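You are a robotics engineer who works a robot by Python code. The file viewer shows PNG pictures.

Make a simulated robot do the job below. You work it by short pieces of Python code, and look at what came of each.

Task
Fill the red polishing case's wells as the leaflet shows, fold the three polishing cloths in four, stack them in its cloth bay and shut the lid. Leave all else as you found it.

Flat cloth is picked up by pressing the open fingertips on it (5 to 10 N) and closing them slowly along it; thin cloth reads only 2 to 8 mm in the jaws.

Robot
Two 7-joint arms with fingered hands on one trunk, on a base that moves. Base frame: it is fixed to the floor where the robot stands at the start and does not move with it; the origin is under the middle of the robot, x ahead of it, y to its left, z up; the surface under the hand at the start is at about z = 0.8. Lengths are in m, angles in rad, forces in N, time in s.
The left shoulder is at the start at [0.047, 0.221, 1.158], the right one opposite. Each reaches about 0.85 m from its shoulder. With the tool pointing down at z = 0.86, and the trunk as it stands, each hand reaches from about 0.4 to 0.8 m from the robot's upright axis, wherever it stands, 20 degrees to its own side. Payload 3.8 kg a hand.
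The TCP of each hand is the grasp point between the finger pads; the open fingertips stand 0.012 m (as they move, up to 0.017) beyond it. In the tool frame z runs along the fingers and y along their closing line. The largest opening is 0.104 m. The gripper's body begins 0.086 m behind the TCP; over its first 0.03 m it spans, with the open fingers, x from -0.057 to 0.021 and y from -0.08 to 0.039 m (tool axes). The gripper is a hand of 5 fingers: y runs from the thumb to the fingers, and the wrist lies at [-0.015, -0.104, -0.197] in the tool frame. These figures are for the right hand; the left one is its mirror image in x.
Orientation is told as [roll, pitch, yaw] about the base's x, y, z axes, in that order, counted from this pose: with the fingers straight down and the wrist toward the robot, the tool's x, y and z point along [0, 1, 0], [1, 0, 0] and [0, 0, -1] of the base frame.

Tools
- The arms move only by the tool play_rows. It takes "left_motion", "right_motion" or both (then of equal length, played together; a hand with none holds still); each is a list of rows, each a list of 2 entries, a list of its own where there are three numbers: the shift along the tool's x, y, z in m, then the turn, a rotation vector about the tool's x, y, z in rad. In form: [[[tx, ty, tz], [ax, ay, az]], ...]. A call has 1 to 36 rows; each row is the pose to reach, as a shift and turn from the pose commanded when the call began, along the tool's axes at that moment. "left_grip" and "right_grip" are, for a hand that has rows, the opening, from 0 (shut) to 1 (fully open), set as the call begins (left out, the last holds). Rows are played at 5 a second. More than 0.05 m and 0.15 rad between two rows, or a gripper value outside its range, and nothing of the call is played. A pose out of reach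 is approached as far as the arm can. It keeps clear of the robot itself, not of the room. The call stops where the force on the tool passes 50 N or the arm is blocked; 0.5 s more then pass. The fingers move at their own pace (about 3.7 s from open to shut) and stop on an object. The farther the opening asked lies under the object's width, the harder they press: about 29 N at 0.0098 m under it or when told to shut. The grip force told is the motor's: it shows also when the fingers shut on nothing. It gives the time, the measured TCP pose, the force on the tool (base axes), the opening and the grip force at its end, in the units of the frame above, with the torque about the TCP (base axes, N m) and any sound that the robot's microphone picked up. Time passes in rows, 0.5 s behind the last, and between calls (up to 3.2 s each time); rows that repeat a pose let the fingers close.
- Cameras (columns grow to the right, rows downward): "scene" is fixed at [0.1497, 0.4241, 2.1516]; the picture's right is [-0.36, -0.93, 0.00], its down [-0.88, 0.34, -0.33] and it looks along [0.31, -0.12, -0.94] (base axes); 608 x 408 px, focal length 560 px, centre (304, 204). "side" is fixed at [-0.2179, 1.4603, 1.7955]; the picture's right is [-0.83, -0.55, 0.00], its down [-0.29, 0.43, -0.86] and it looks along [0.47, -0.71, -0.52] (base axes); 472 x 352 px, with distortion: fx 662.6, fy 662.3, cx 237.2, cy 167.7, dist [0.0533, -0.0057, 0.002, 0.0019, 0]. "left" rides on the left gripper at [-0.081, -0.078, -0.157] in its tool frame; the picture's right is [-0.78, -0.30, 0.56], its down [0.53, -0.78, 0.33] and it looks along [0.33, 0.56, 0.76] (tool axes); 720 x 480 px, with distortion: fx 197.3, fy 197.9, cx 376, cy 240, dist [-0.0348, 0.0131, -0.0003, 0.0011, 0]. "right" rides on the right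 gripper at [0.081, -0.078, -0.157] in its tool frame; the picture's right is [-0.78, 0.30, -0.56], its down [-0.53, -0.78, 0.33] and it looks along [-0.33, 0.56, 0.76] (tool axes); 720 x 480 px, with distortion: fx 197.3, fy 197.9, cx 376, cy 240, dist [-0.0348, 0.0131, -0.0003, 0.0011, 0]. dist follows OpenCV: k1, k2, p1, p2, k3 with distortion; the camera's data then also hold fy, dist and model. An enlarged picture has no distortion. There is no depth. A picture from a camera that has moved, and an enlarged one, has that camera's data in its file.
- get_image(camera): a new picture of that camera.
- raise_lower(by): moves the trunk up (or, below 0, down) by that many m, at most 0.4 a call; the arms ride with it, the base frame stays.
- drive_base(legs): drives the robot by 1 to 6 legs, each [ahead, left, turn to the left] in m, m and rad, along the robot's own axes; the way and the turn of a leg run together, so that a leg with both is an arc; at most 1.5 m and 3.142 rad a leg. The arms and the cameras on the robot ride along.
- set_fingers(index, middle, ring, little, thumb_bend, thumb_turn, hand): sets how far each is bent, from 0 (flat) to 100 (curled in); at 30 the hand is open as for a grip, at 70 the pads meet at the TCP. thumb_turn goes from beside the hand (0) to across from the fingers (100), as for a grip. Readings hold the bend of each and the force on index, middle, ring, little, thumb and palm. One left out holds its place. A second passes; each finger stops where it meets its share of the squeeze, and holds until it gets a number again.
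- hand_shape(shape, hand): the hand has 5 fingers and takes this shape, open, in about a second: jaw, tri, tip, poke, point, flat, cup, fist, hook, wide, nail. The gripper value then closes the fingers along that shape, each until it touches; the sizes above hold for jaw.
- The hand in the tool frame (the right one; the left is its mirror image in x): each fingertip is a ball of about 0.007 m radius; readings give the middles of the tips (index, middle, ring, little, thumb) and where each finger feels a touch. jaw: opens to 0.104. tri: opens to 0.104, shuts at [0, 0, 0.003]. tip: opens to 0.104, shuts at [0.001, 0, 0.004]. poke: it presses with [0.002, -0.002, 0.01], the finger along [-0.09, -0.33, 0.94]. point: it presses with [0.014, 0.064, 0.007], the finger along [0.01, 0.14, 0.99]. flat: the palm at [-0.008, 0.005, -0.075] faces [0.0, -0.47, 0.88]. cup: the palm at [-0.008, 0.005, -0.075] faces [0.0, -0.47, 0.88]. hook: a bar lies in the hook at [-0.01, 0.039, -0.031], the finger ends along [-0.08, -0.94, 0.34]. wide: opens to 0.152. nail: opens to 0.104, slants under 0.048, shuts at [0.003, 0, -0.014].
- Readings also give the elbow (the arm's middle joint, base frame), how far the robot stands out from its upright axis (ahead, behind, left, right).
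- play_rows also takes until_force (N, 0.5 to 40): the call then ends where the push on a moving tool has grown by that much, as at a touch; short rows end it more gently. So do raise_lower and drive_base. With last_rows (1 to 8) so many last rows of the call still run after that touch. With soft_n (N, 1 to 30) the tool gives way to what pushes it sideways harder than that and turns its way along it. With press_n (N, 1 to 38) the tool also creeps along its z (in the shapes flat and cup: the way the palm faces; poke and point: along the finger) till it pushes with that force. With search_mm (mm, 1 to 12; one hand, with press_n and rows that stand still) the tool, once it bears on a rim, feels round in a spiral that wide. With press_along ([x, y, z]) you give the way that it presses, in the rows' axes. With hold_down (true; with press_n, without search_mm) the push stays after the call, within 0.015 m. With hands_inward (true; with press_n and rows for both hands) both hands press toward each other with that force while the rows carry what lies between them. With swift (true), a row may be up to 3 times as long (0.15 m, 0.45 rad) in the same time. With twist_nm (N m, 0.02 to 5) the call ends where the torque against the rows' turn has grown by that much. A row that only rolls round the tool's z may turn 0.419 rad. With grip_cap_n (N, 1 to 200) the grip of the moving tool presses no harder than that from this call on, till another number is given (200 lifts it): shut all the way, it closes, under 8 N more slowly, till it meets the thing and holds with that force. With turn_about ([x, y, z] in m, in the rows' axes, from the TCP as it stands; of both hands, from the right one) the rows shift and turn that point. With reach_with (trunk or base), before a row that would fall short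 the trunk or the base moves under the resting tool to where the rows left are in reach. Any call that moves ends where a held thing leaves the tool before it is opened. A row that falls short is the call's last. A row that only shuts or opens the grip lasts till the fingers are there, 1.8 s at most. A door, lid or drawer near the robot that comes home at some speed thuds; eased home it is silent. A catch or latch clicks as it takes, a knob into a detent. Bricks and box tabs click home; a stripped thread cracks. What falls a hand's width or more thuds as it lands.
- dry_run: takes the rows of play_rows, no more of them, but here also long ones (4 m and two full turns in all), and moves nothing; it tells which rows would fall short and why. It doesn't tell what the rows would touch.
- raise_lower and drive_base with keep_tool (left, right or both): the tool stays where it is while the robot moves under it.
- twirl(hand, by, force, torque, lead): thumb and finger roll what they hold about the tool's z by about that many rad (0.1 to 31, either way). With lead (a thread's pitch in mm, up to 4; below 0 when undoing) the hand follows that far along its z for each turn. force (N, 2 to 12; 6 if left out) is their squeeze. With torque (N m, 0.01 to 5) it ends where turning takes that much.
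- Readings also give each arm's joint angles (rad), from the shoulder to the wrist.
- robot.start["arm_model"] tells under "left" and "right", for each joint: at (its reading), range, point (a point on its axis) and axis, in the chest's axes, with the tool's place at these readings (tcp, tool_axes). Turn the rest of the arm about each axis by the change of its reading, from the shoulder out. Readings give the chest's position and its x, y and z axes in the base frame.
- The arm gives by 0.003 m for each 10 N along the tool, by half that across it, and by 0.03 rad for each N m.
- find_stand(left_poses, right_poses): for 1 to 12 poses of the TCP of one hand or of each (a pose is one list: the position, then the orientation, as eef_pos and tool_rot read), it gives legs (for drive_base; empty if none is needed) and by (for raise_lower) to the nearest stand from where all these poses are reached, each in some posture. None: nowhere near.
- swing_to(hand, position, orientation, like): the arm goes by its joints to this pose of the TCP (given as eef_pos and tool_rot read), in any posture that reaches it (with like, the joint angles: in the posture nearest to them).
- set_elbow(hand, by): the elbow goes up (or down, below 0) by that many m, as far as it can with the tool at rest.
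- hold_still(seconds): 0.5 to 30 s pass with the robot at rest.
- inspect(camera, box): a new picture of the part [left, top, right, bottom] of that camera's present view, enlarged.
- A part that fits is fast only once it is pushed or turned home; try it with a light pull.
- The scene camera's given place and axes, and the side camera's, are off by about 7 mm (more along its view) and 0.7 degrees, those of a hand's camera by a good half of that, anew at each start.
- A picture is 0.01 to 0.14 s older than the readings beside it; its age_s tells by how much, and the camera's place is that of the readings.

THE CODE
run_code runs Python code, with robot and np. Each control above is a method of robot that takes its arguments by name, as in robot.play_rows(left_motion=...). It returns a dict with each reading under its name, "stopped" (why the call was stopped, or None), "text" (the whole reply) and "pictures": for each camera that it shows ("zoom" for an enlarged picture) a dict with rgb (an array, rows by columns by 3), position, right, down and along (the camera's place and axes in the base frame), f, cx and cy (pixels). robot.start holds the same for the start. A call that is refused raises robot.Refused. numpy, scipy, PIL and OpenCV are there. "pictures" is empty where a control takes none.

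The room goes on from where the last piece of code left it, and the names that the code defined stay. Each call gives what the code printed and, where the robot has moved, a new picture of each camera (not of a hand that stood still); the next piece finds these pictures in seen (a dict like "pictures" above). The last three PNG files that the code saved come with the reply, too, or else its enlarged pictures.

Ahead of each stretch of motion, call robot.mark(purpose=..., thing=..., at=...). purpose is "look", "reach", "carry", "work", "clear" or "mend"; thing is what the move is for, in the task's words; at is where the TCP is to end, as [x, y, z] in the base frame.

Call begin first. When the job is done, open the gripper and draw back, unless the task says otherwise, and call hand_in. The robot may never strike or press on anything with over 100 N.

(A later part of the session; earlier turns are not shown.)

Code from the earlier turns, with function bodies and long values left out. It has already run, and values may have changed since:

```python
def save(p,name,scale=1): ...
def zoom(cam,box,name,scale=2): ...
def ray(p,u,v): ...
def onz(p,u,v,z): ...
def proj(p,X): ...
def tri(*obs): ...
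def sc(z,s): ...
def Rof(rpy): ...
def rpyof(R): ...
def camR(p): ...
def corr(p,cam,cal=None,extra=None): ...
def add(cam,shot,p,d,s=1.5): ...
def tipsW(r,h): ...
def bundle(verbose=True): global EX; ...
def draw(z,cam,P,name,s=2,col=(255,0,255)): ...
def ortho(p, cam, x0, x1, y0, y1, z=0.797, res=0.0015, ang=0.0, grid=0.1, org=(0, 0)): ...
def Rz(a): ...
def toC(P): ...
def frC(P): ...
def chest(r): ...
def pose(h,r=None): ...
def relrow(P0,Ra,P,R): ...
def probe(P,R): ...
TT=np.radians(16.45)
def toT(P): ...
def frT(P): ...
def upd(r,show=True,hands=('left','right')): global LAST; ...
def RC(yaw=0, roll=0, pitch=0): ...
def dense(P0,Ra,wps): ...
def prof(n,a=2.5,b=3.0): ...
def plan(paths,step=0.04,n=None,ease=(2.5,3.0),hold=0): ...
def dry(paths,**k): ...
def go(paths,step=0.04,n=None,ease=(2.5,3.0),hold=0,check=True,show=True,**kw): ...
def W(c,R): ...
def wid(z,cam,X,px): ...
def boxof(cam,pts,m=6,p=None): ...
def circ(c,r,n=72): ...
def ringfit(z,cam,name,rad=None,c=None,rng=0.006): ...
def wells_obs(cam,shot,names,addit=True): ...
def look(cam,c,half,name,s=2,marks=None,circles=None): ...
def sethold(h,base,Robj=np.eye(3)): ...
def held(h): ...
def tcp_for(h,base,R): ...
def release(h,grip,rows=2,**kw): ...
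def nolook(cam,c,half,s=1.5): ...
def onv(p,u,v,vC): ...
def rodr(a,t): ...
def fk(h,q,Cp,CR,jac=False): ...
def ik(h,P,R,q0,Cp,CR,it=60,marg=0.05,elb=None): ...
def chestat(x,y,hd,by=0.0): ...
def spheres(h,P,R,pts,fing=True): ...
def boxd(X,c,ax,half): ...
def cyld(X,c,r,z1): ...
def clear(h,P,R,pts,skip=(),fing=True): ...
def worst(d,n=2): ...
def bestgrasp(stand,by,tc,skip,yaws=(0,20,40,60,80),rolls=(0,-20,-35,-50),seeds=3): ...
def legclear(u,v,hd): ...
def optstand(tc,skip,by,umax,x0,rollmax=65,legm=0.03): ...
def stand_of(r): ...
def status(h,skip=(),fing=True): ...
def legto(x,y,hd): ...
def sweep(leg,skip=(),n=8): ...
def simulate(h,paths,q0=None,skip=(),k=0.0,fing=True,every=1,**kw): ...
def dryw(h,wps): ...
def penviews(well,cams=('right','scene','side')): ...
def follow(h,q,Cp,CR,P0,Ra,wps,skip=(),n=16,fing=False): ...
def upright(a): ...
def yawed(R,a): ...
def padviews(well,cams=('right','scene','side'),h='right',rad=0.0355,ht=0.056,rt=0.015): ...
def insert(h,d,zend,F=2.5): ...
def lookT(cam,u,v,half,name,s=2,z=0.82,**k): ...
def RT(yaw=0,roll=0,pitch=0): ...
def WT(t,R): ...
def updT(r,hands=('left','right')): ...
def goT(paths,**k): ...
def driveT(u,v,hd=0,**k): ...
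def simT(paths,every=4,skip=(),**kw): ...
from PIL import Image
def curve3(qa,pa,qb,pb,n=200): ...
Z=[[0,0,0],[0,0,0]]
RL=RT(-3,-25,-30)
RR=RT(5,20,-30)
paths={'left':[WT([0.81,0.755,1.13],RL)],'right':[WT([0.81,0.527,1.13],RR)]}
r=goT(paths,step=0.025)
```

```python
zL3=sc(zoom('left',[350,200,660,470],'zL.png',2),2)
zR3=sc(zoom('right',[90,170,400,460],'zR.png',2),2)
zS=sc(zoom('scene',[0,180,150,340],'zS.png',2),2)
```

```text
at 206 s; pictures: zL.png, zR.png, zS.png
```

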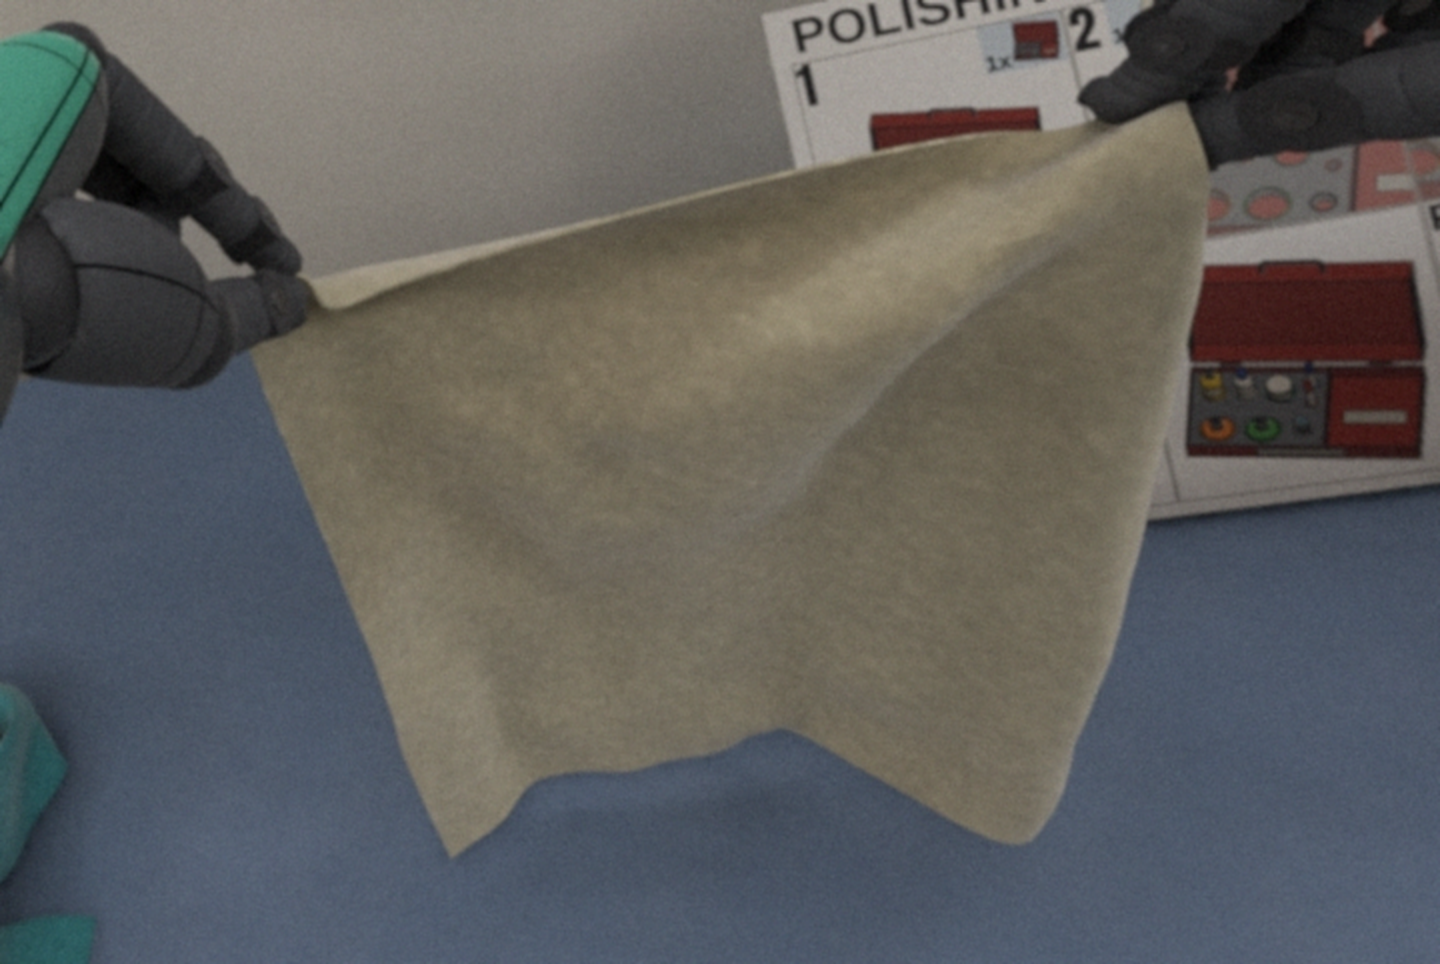

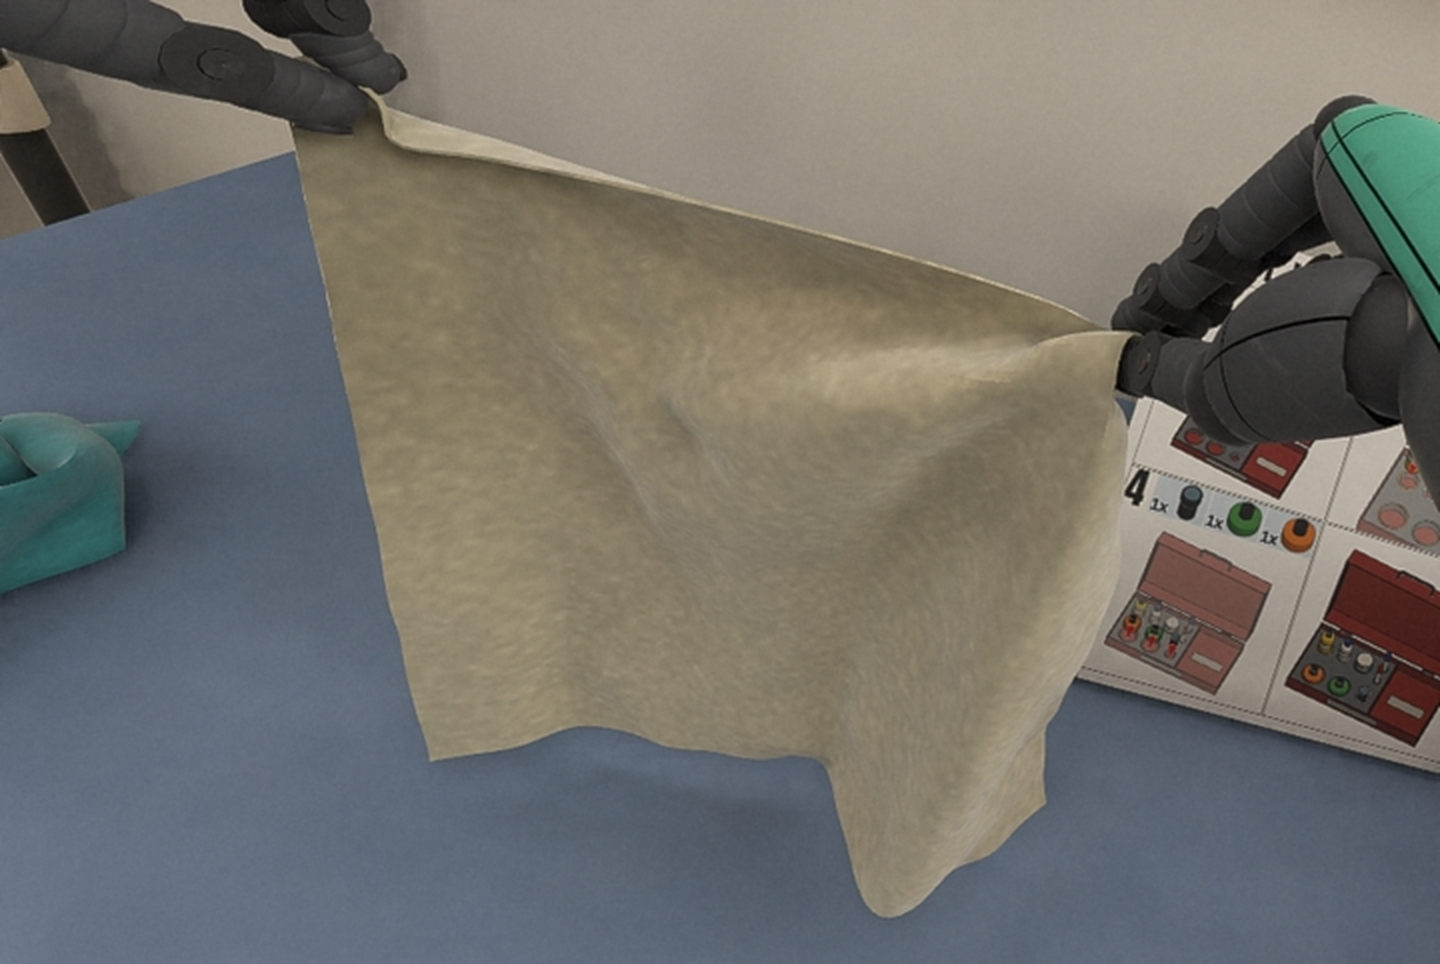

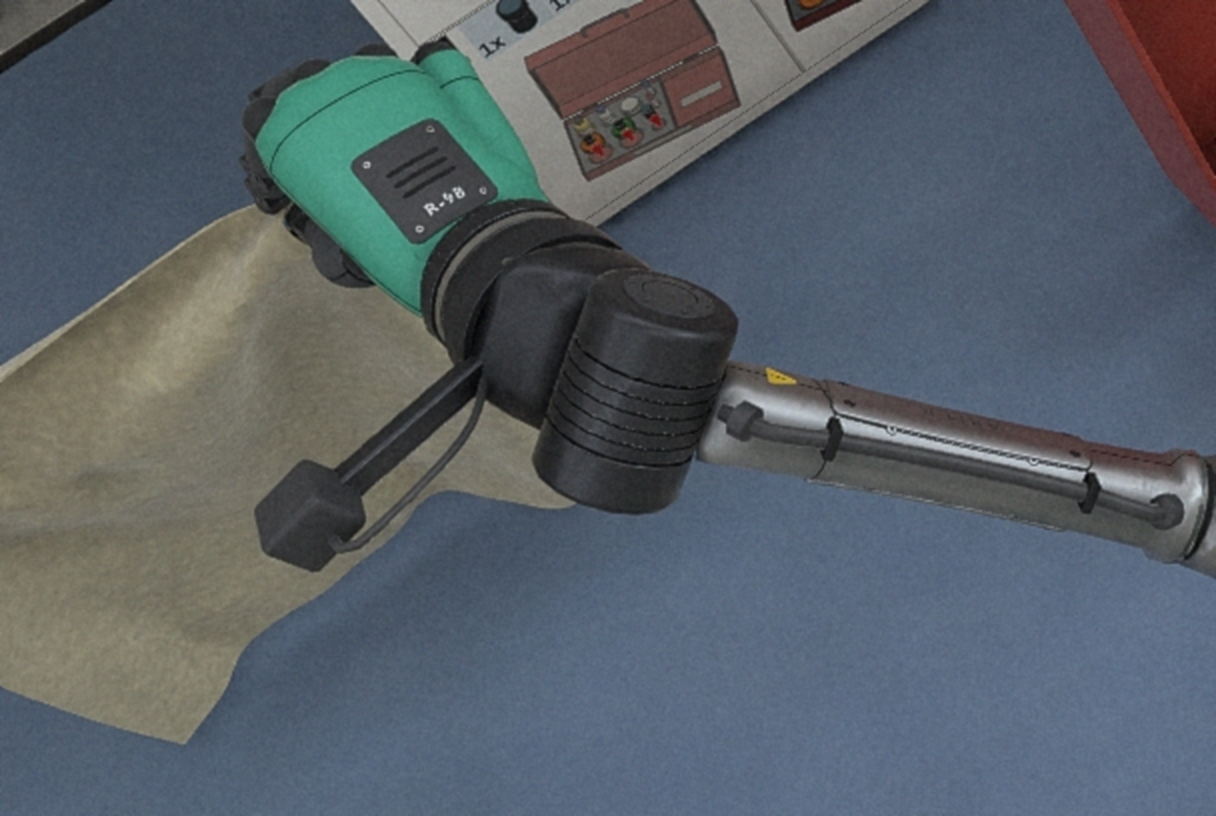

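```python
qL,qR,qS=corr(zL3,'left'),corr(zR3,'right'),corr(zS,'scene')
X,e=tri((qL,451,857),(qR,431,760),(qS,185,743)); print('BL',toT(X),e)
X,e=tri((qL,451,857),(qS,185,743)); print('BL',toT(X),e)
X,e=tri((qR,431,760),(qS,185,743)); print('BL',toT(X),e)
X,e=tri((qL,782,728),(qR,828,762),(qS,438,491)); print('notch',toT(X),e)
X,e=tri((qL,1020,845),(qR,888,917)); print('bulge',toT(X),e)
for z in (0.82,0.84,0.86): print(z,toT(onz(qR,1046,803,z)))
zD=sc(zoom('side',[0,130,150,352],'zD.png',2),2)
zR4=lookT('right',0.81,0.527,0.04,'zR4.png',1.5,z=1.11)
zL4=lookT('left',0.81,0.527,0.06,'zL4.png',1.5,z=1.11)
```

```text
BL [0.7698 0.7457 0.8335] [0.0008 0.0019 0.0013]
BL [0.7683 0.7453 0.8351] [0.0005 0.0005]
BL [0.7733 0.7496 0.8237] [0.0012 0.0012]
notch [0.796  0.5928 0.84  ] [0.0003 0.0022 0.0022]
bulge [0.7488 0.5429 0.8584] [0.0015 0.0015]
0.82 [0.807  0.4792 0.82  ]
0.84 [0.8001 0.4828 0.84  ]
0.86 [0.7931 0.4864 0.86  ]
at 206 s; pictures: zD.png, zR4.png, zL4.png
```

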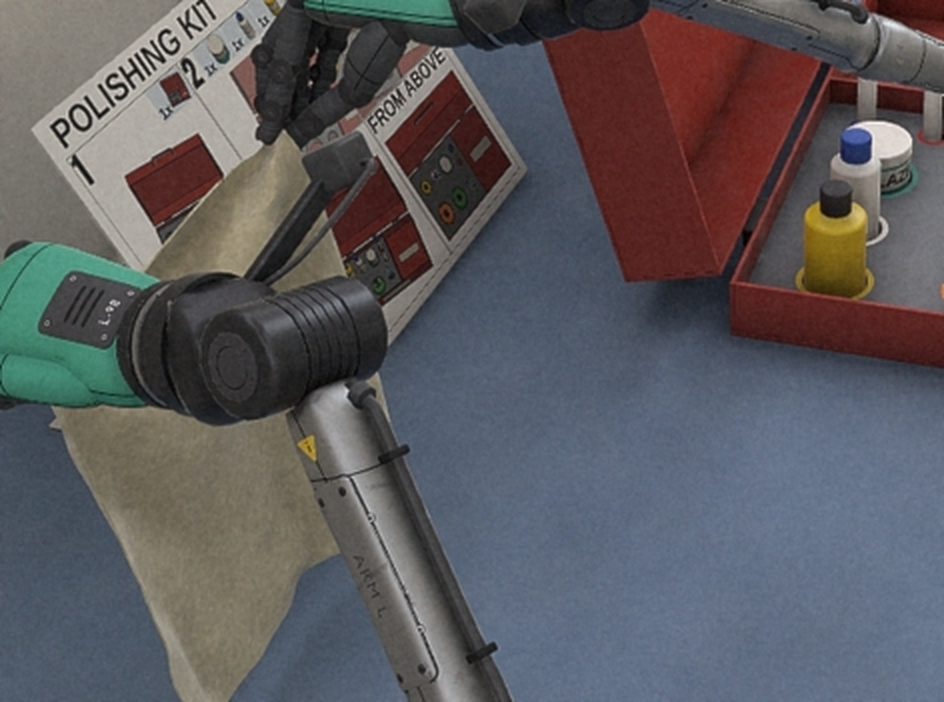

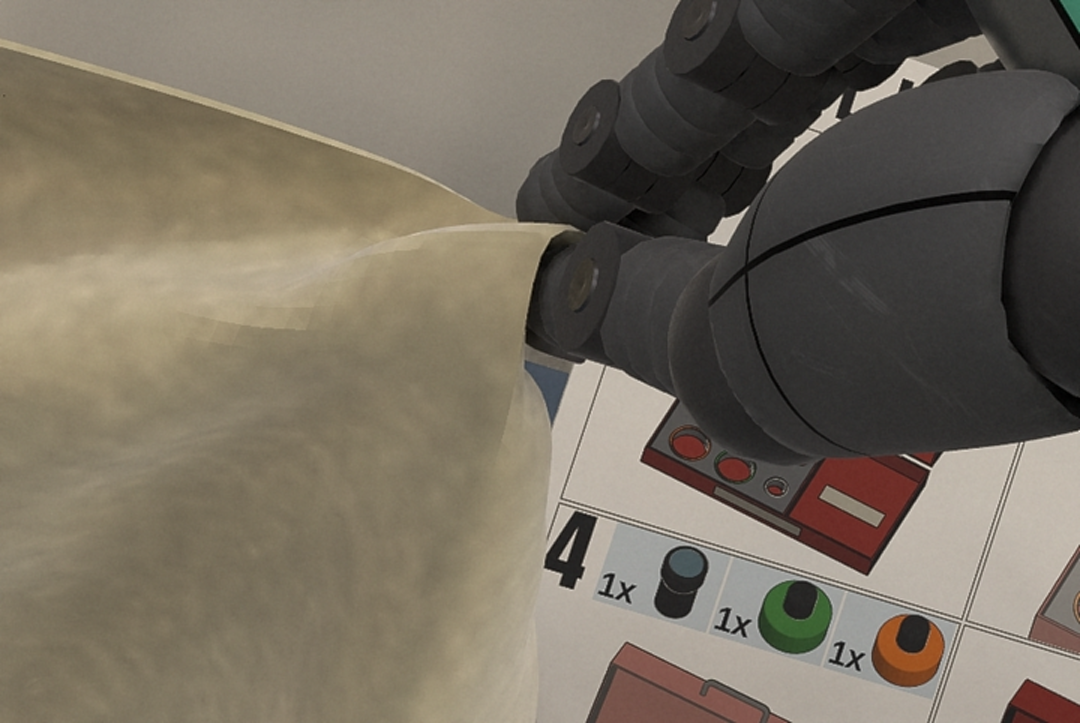

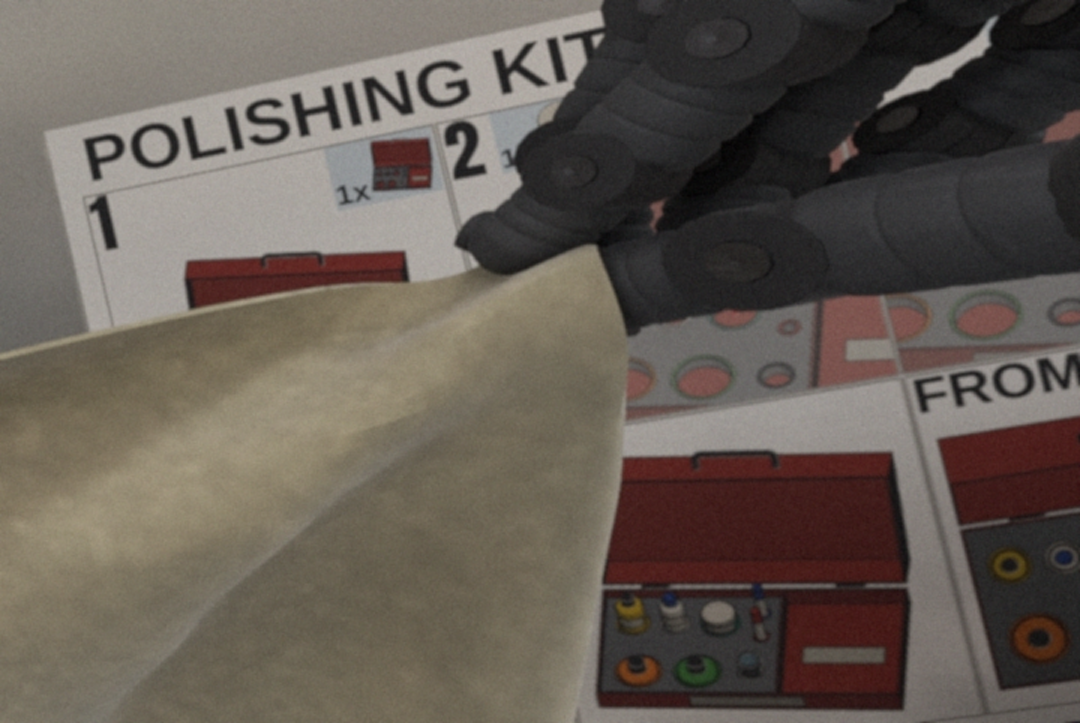

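```python
def two(pts,vl,vr,rl,rr):
    # pts: list of (u,z,pitch)
    return {'left':[WT([u,vl,z],RT(rl[0],rl[1],p)) for u,z,p in pts],'right':[WT([u,vr,z],RT(rr[0],rr[1],p)) for u,z,p in pts]}
pts=[(0.805,1.10,-29),(0.76,1.06,-26),(0.65,0.955,-18),(0.55,0.855,-10),(0.51,0.828,-6),(0.495,0.822,-5)]
paths=two(pts,0.765,0.539,(-3,-25),(5,20))
simT(paths,step=0.025); print(dry(paths,step=0.025))
```

```text
sim rows 21 err 0.000 room (0.056, 'left', 20, 'table', 'hand') hands (0.112, 0, 'cam', 'cam') {'left': array([-0.21,  0.74, -0.27,  2.44,  0.37, -0.98,  0.87]), 'right': array([ 0.43,  1.22, -0.94,  2.45,  0.26, -0.9 ,  1.43])}
every row is in reach (21 rows)
at 206 s; pictures: scene, side
```

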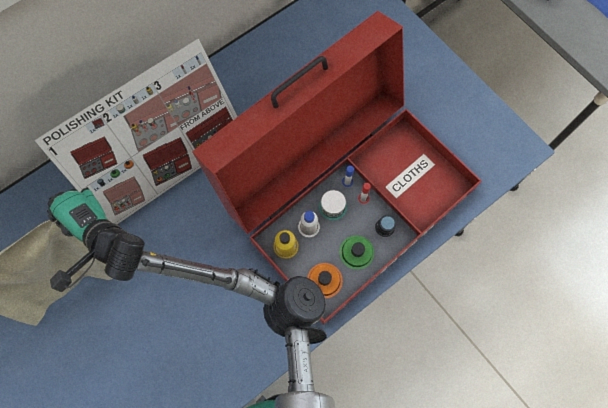

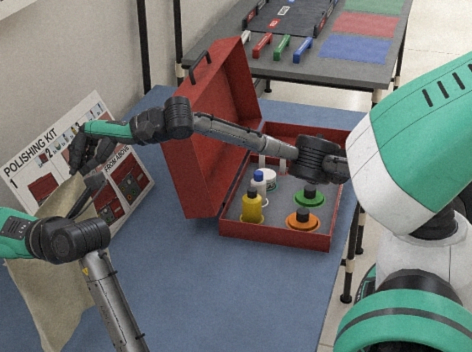

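```python
pts=[(0.805,1.10,-29),(0.76,1.06,-25),(0.65,0.955,-15),(0.555,0.858,-5),(0.515,0.828,0),(0.50,0.822,0)]
paths=two(pts,0.765,0.539,(-3,-25),(5,20))
robot.mark(purpose='work',thing='beige polishing cloth, lay it out flat',at=list(frT([0.50,0.765,0.822])))
r=goT(paths,step=0.024)
def topT(name='top.png',u0=0.40,u1=0.90,v0=0.35,v1=0.95,z=0.802,cams=('scene','left','right'),res=0.001):
    out=[]
    for c in cams:
        pts=np.array([frT([u,v,z]) for u in np.linspace(u0,u1,5) for v in np.linspace(v0,v1,5)])
        try: p=robot.inspect(camera=c,box=boxof(c,pts,0))['pictures']['zoom']
        except Exception as e: p=robot.get_image(camera=c)['pictures'][c]
        out.append(ortho(p,c,u0,u1,v0,v1,z,res,ang=TT,grid=0.05))
    Image.fromarray(np.concatenate(out,1)).save(name)
topT()
```

```text
t=211.0 stopped=None
 left T[0.4995 0.7653 0.8219] rot[-24.9  -0.1  -2.9] F[-0.1 -0.3  0.3] w=0.0000 ff=7.1 [0.0, 0.0, 0.0, 0.1, 0.0, 0.0] elb[0.14 1.06 0.93] q[-0.11  0.73 -0.27  2.4   0.5  -1.08  0.81]
 right T[0.5006 0.5379 0.8212] rot[19.9  0.1  4.9] F[0.4 0.5 0.7] w=0.0000 ff=28.8 [0.1, 0.0, 0.0, 0.0, 0.0, 0.1] elb[0.23 0.17 1.04] q[ 0.51  1.2  -0.94  2.4   0.47 -0.92  1.31]
at 211 s; pictures: scene, right, left, side, top.png
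```

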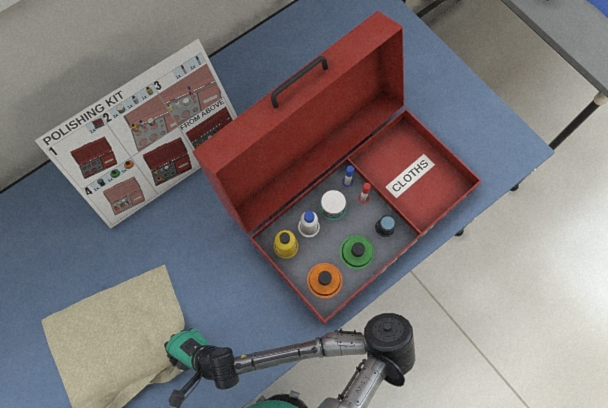

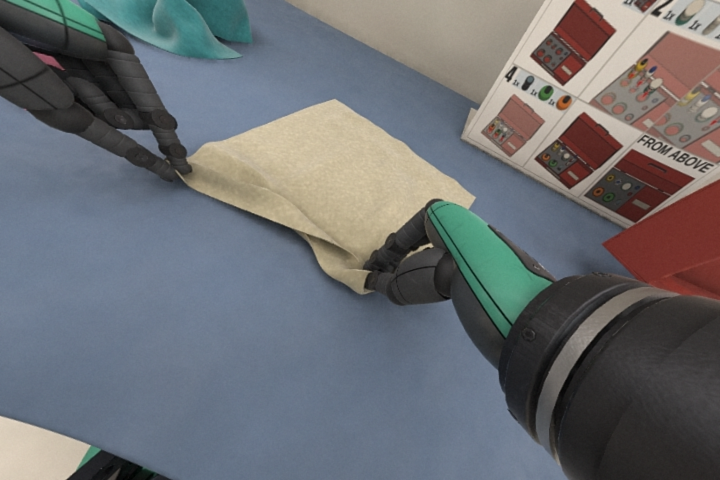

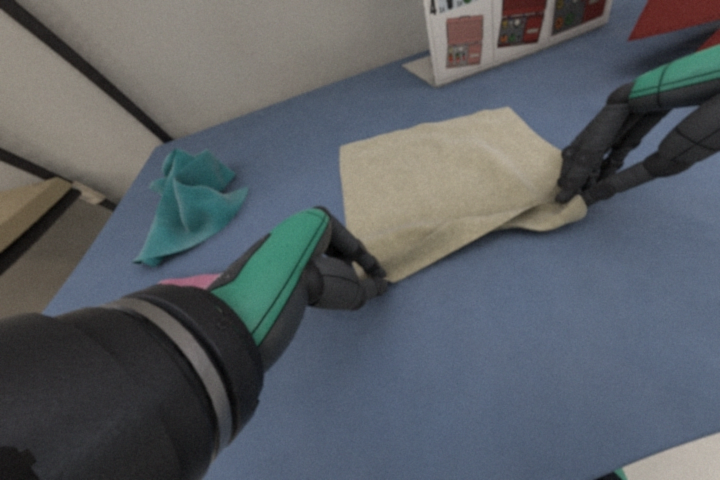

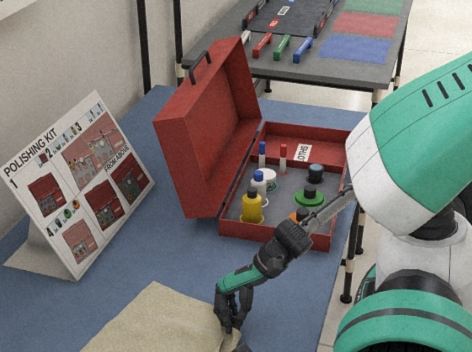

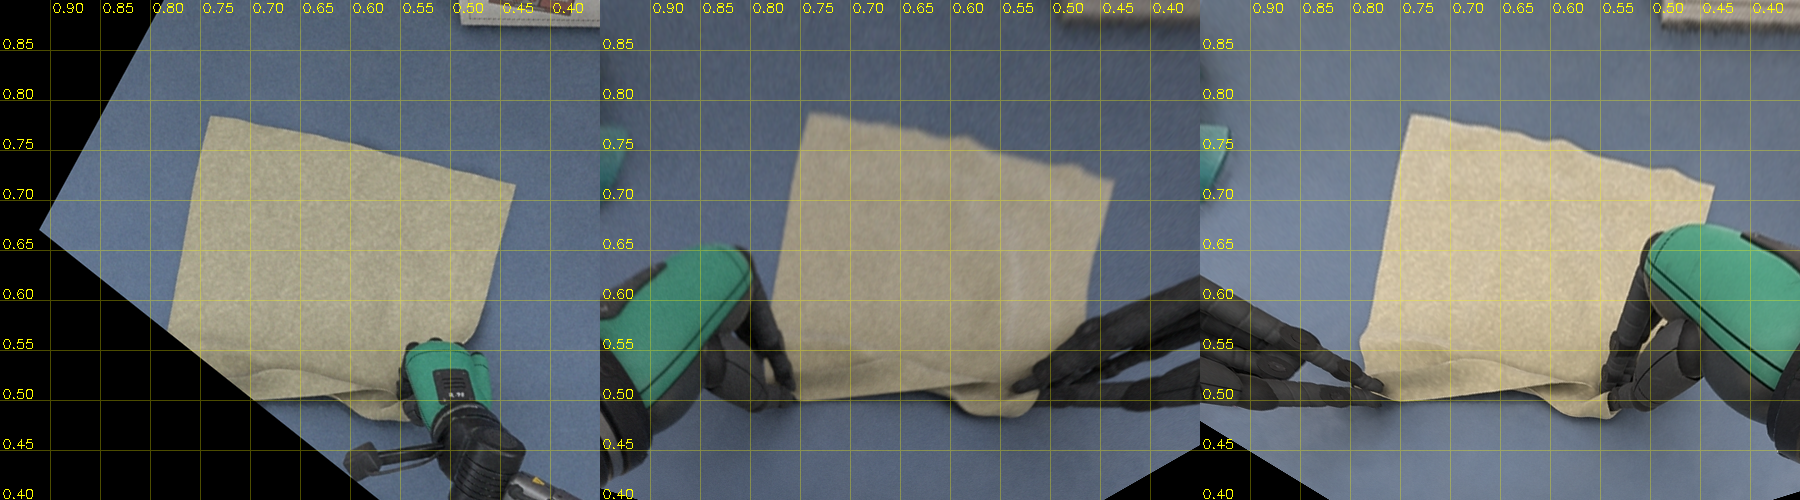

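```python
zR4=lookT('right',0.51,0.57,0.07,'zR4.png',2,z=0.81)
zL4=lookT('left',0.51,0.55,0.08,'zL4.png',2,z=0.81)
zD=lookT('side',0.51,0.54,0.08,'zD.png',2,z=0.83)
```

```text
at 211 s; pictures: zR4.png, zL4.png, zD.png
```

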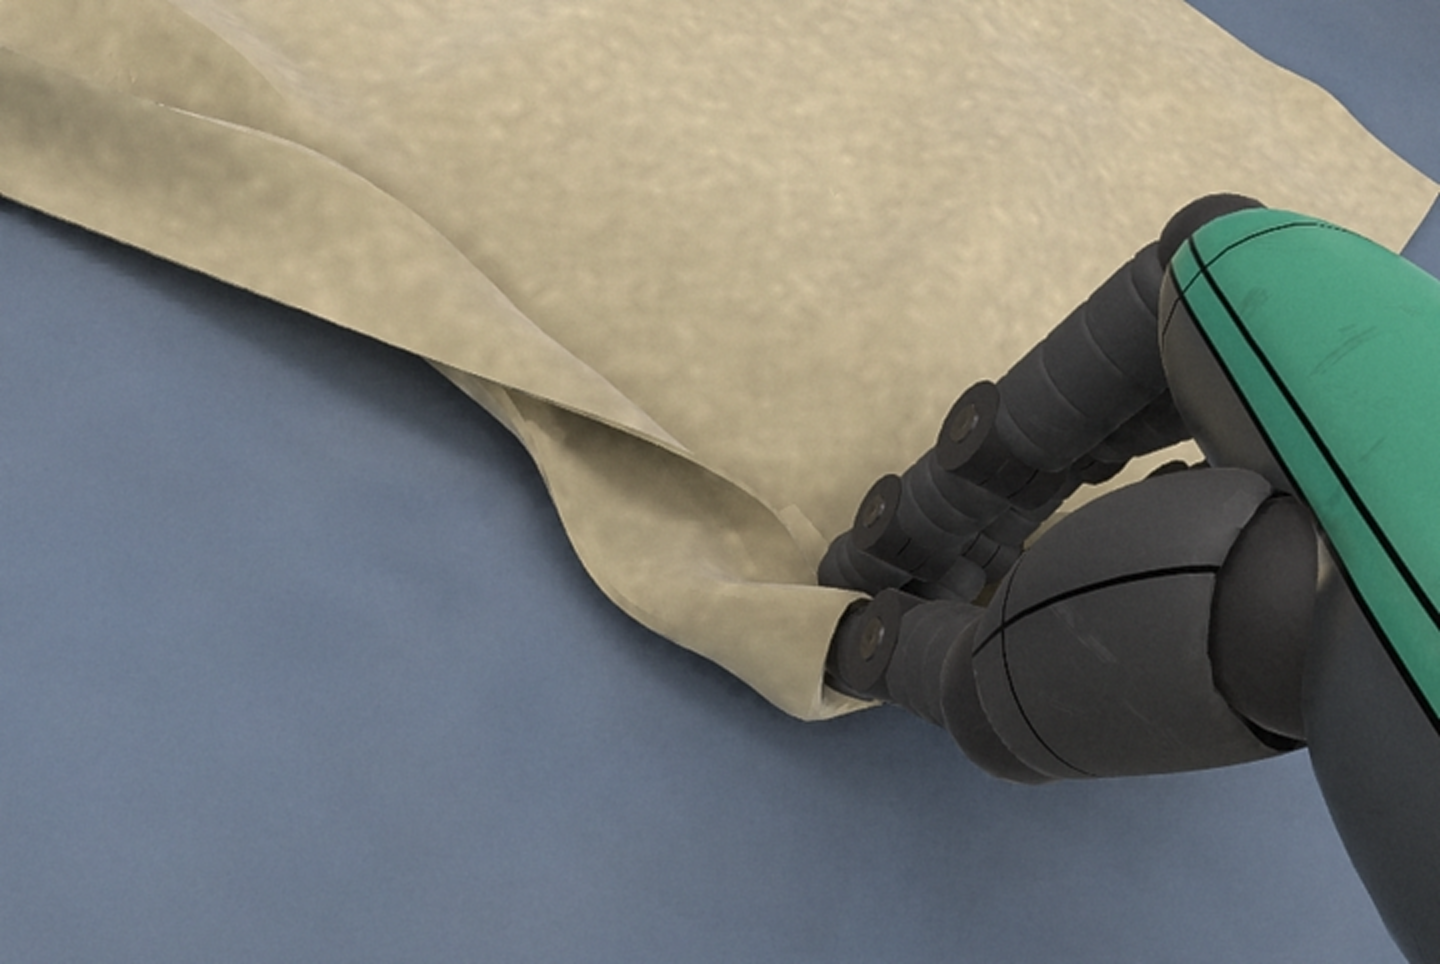

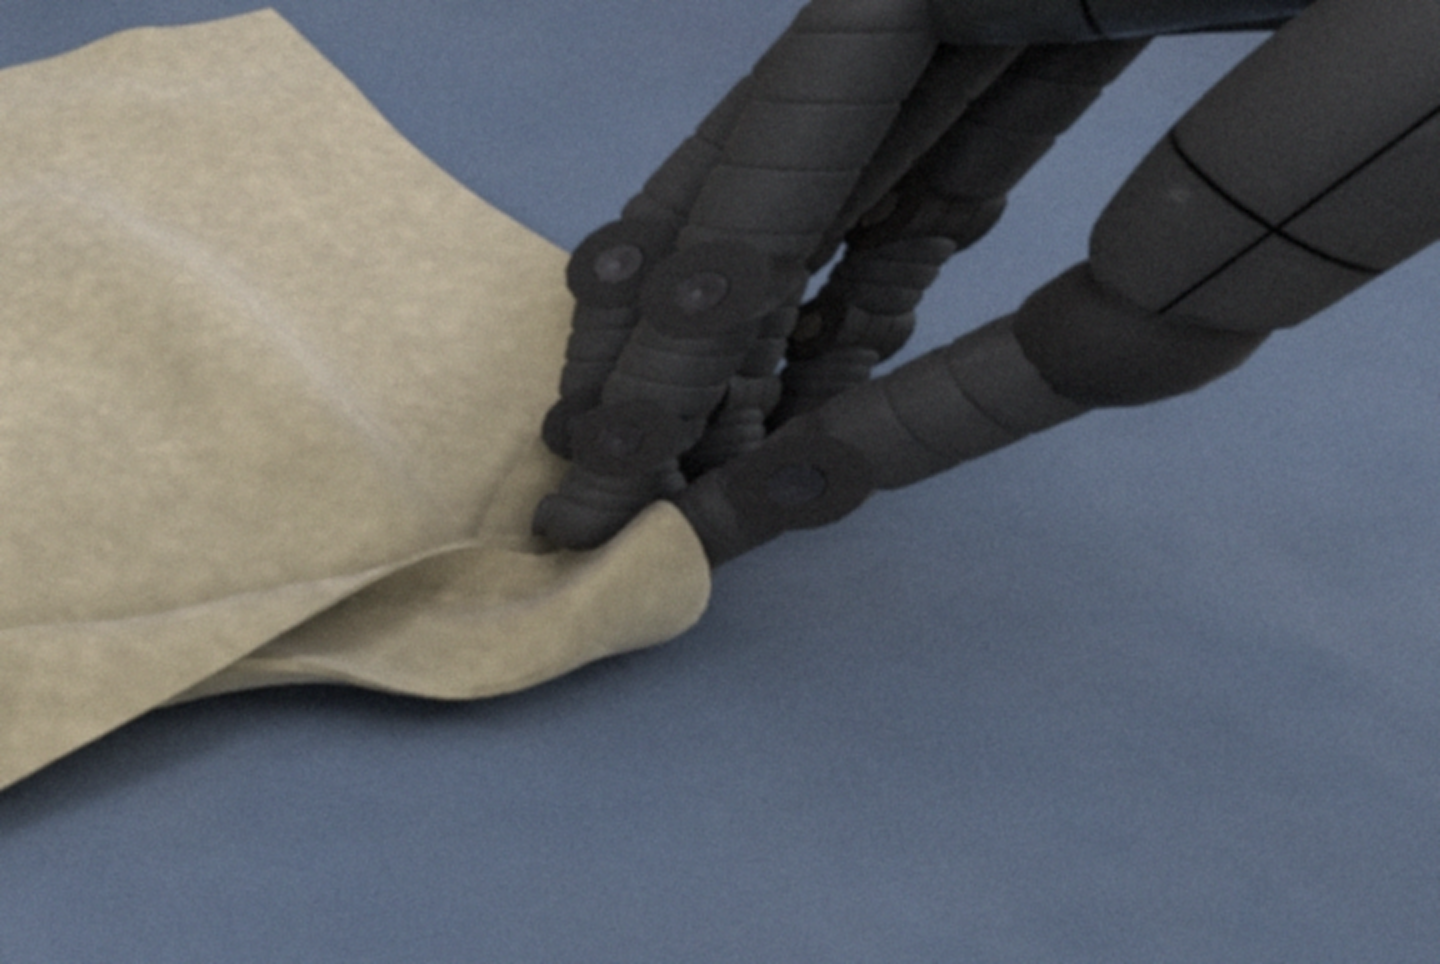

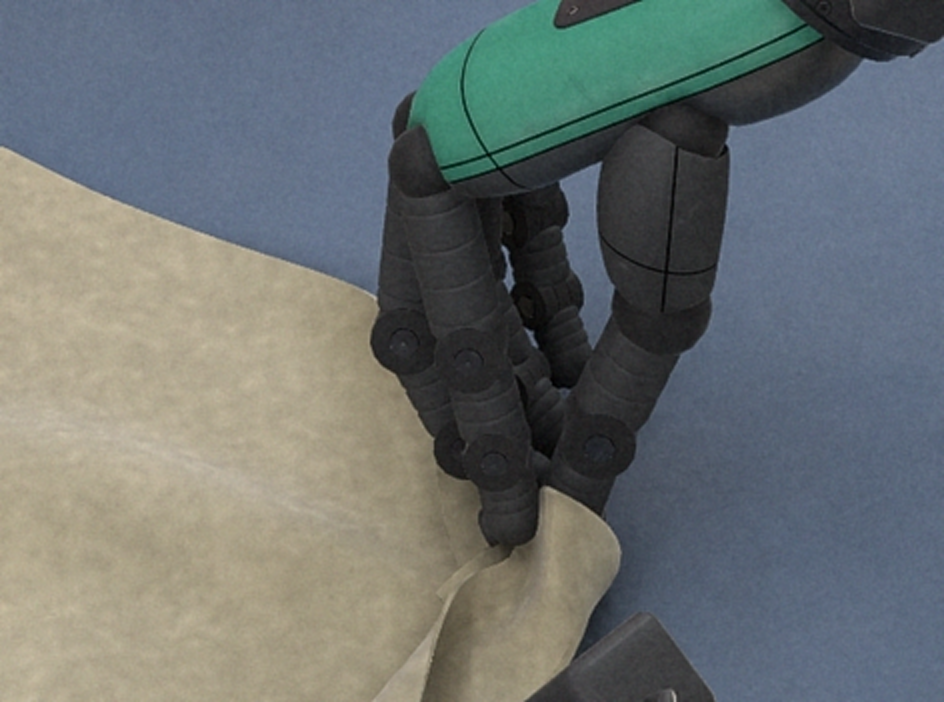

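```python
robot.mark(purpose='clear',thing='beige polishing cloth, let the pleat at the right corner go',at=list(frT([0.50,0.525,0.87])))
r=updT(robot.play_rows(right_motion=[Z]*3,right_grip=0.42),('right',))
r=goT({'right':[WT([0.50,0.535,0.845],RT(5,20,0)),WT([0.50,0.52,0.875],RT(0,15,0))]},step=0.02)
topT(u0=0.38,u1=0.82,v0=0.38,v1=0.88)
zR4=lookT('right',0.50,0.57,0.08,'zR4.png',2,z=0.81)
zL4=lookT('left',0.50,0.56,0.08,'zL4.png',1.5,z=0.81)
```

```text
t=212.5 stopped=None
 right T[0.5007 0.5377 0.821 ] rot[19.9  0.1  4.9] F[0.1 0.1 0.2] w=0.0445 ff=0.1 [0.0, 0.1, 0.1, 0.0, 0.0, 0.0] elb[0.23 0.17 1.04] q[ 0.51  1.2  -0.94  2.4   0.47 -0.92  1.31]
  * left_mean force: [-0.14, -0.03, 0.2]
  * right_mean force: [0.19, 0.27, 0.3]
NOT RUN: right hand would fall short: row 5, 6 (row 5: joint 4 at its end (1 is at the shoulder); short by 0.007 m and 0.035 rad; the last pose is in reach with the trunk moved by 0.05 m; with reach_with the robot looks for a place from which the rows are in reach)
right fingertips at the last pose, as now bent (base frame): [[0.358, 0.655, 0.873], [0.363, 0.639, 0.868], [0.368, 0.623, 0.868], [0.375, 0.606, 0.875], [0.303, 0.632, 0.872]]
Traceback (most recent call last):
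  File "code107", line 3, in <module>
    r=goT({'right':[WT([0.50,0.535,0.845],RT(5,20,0)),WT([0.50,0.52,0.875],RT(0,15,0))]},step=0.02)
  File "code78", line 12, in goT
    r=go(paths,show=False,**k); return updT(r,tuple(paths))
  File "code18", line 50, in go
    if 'every row is in reach' not in t: print('NOT RUN:',t); raise RuntimeError('out of reach')
                                                              ^^^^^^^^^^^^^^^^^^^^^^^^^^^^^^^^^^
RuntimeError: out of reach
at 213 s; pictures: scene, right, side
```

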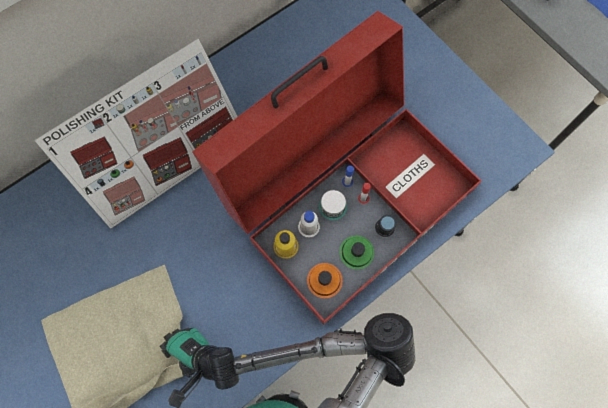

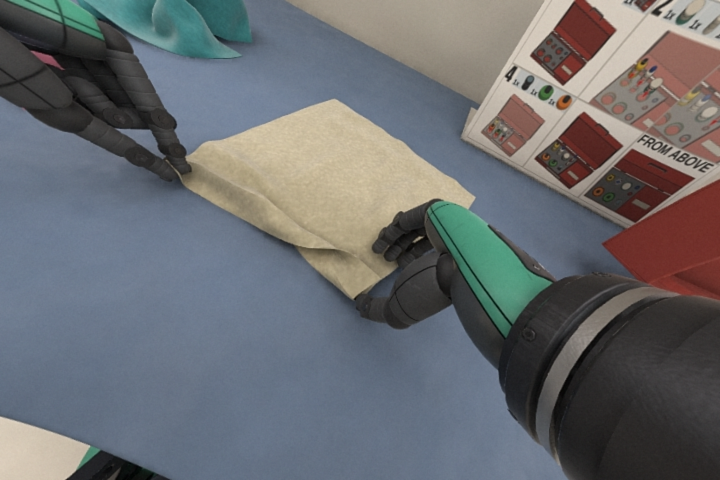

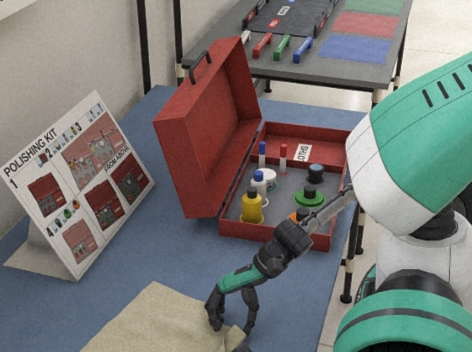

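```python
topT(u0=0.40,u1=0.65,v0=0.45,v1=0.80,res=0.0006)
zR4=lookT('right',0.50,0.57,0.07,'zR4.png',2,z=0.81)
zL4=lookT('left',0.50,0.56,0.07,'zL4.png',2,z=0.81)
```

```text
at 213 s; pictures: top.png, zR4.png, zL4.png
```

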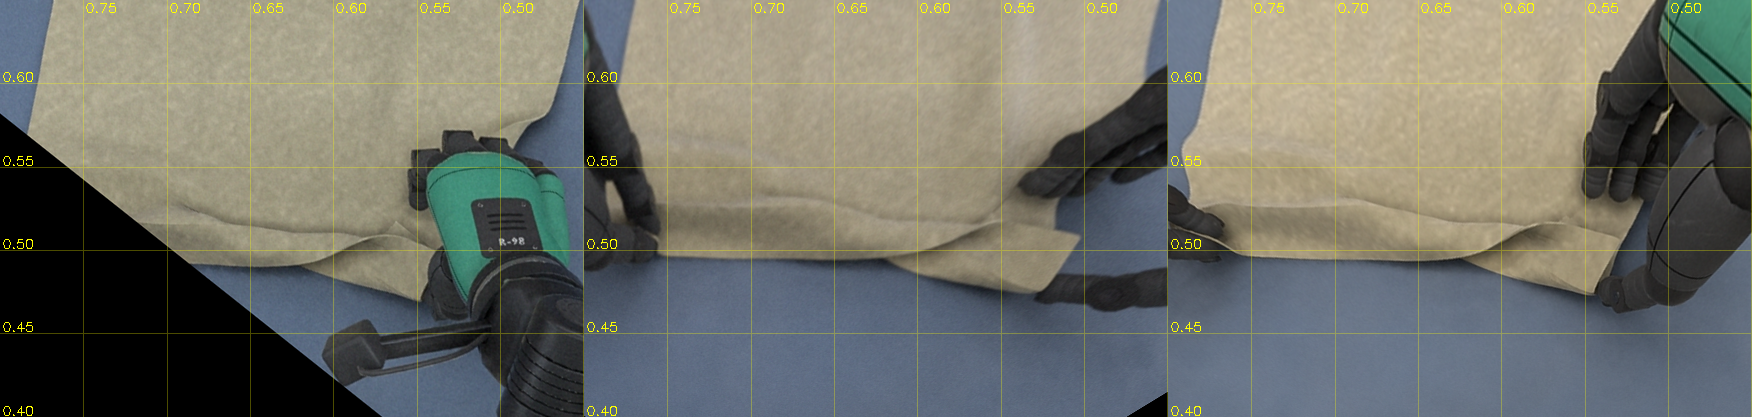

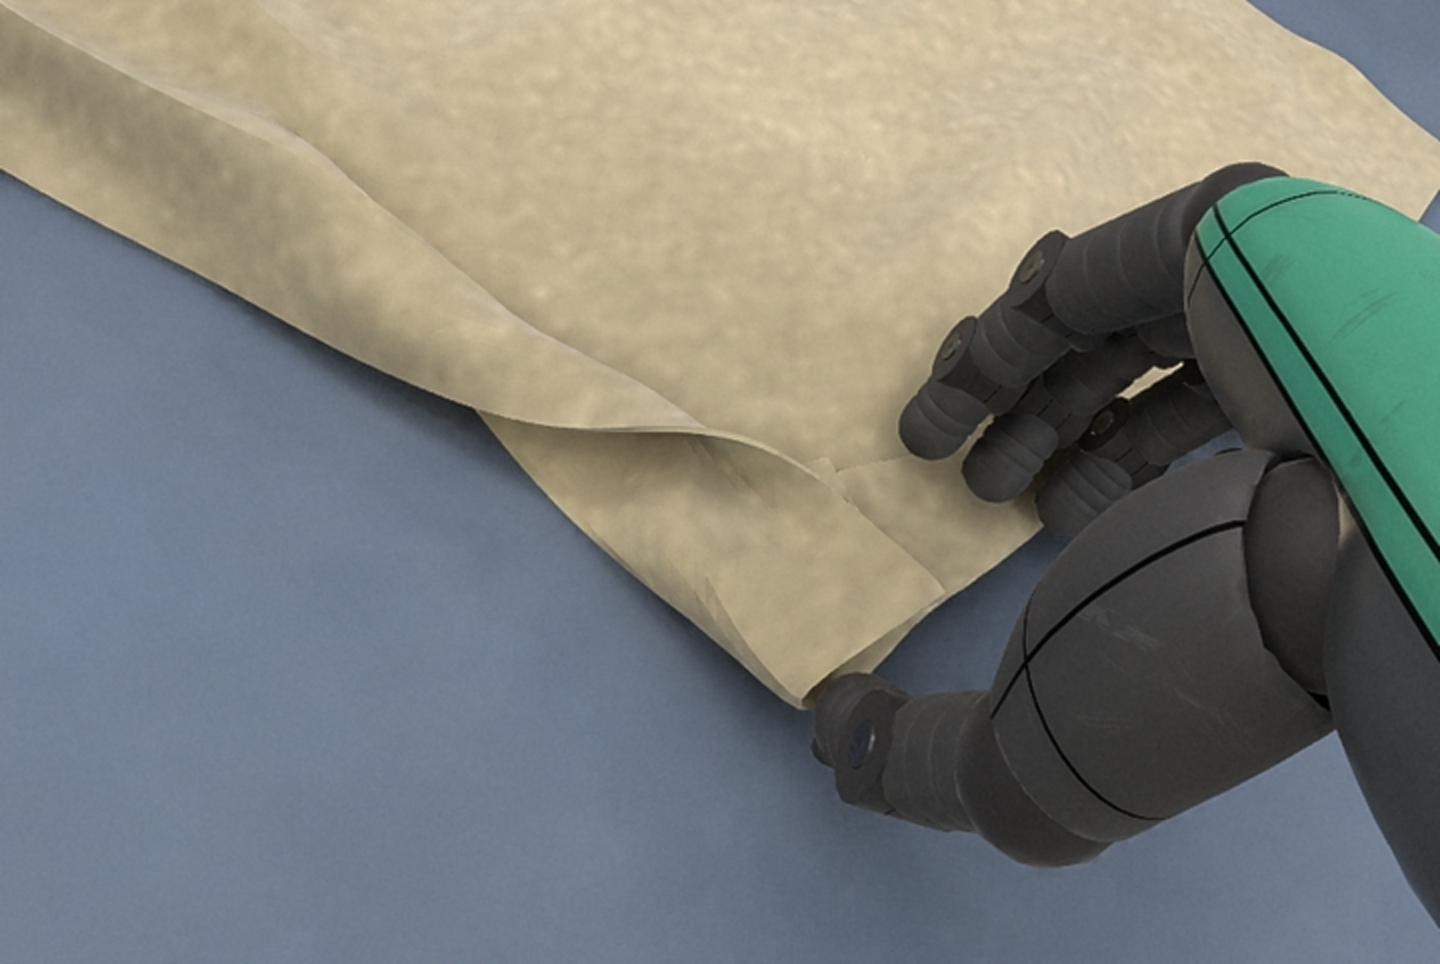

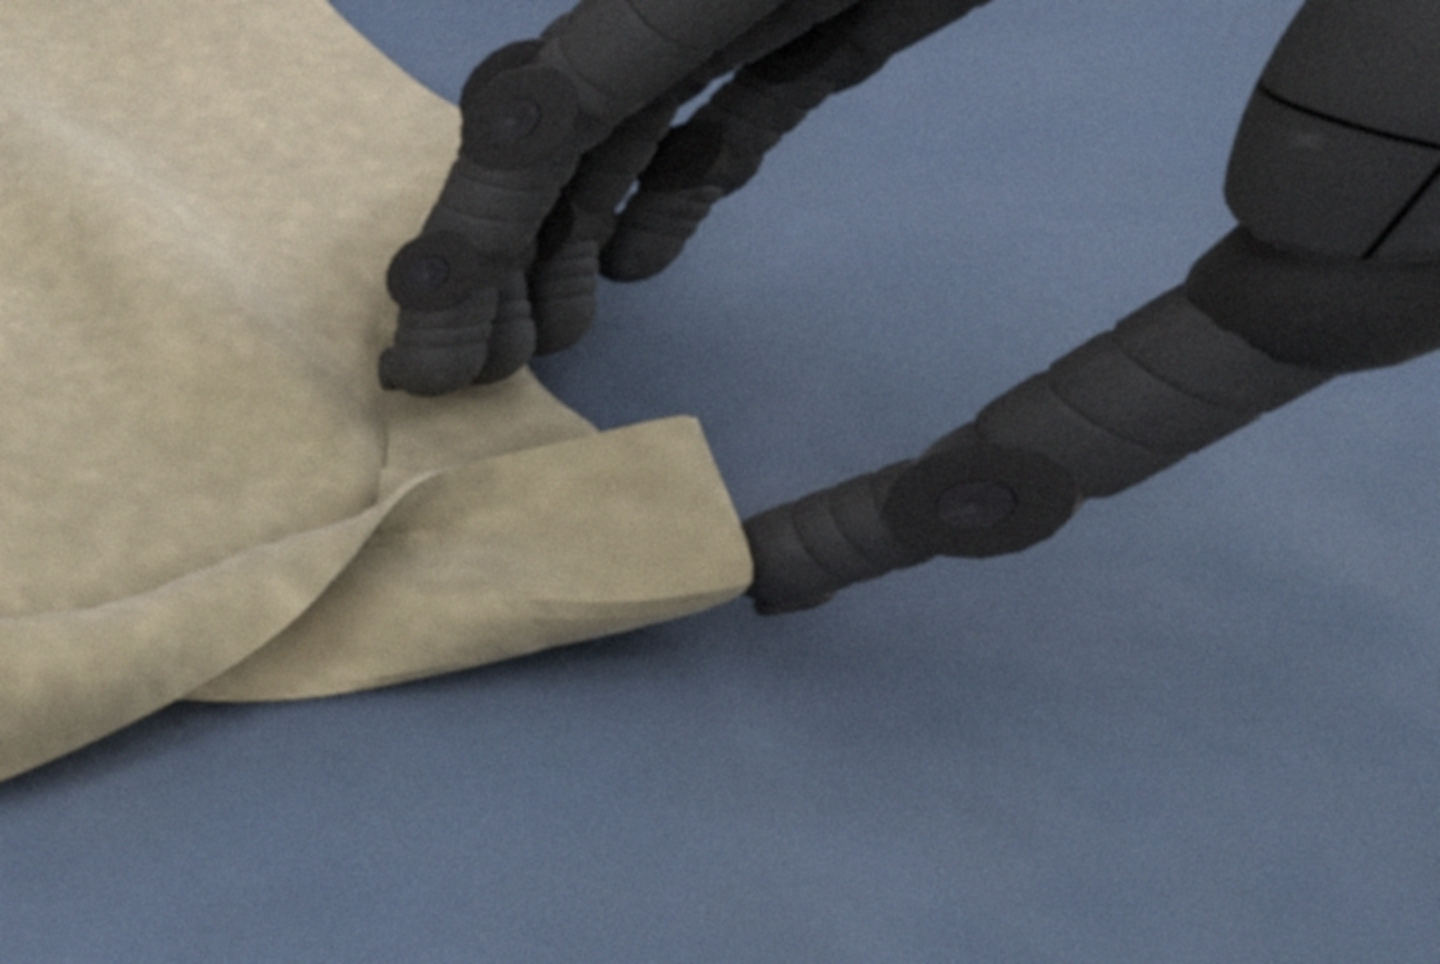

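```python
def clothpoly(cam,z=0.802,box=None,test=None,u0=0.40,u1=0.90,v0=0.35,v1=0.95,res=0.0005):
    pts=np.array([frT([u,v,z]) for u in np.linspace(u0,u1,5) for v in np.linspace(v0,v1,5)])
    p=robot.inspect(camera=cam,box=boxof(cam,pts,0))['pictures']['zoom']
    return ortho(p,cam,u0,u1,v0,v1,z,res,ang=TT,grid=0)
def cornerview(cs,cams=('scene','left','right'),half=0.03,z=0.802,name='cv.png',res=0.0002,marks=None):
    rows=[]
    for (u,v) in cs:
        row=[]
        for c in cams:
            pts=np.array([frT([u+a,v+b,z]) for a in(-half,half) for b in(-half,half)])
            try:
                p=robot.inspect(camera=c,box=boxof(c,pts,4))['pictures']['zoom']
                im=ortho(p,c,u-half,u+half,v-half,v+half,z,res,ang=TT,grid=0.01)
            except Exception as e:
                im=np.zeros((len(np.arange(u+half,u-half,-res)),len(np.arange(v+half,v-half,-res)),3),np.uint8)
            n=int(2*half/res)-1; row.append(im[:n,:n])
        rows.append(np.concatenate(row,1))
    Image.fromarray(np.concatenate(rows,0)).save(name)
cornerview([(0.775,0.735),(0.71,0.445)],half=0.035,res=0.00016)
```

```text
at 213 s; pictures: cv.png
```

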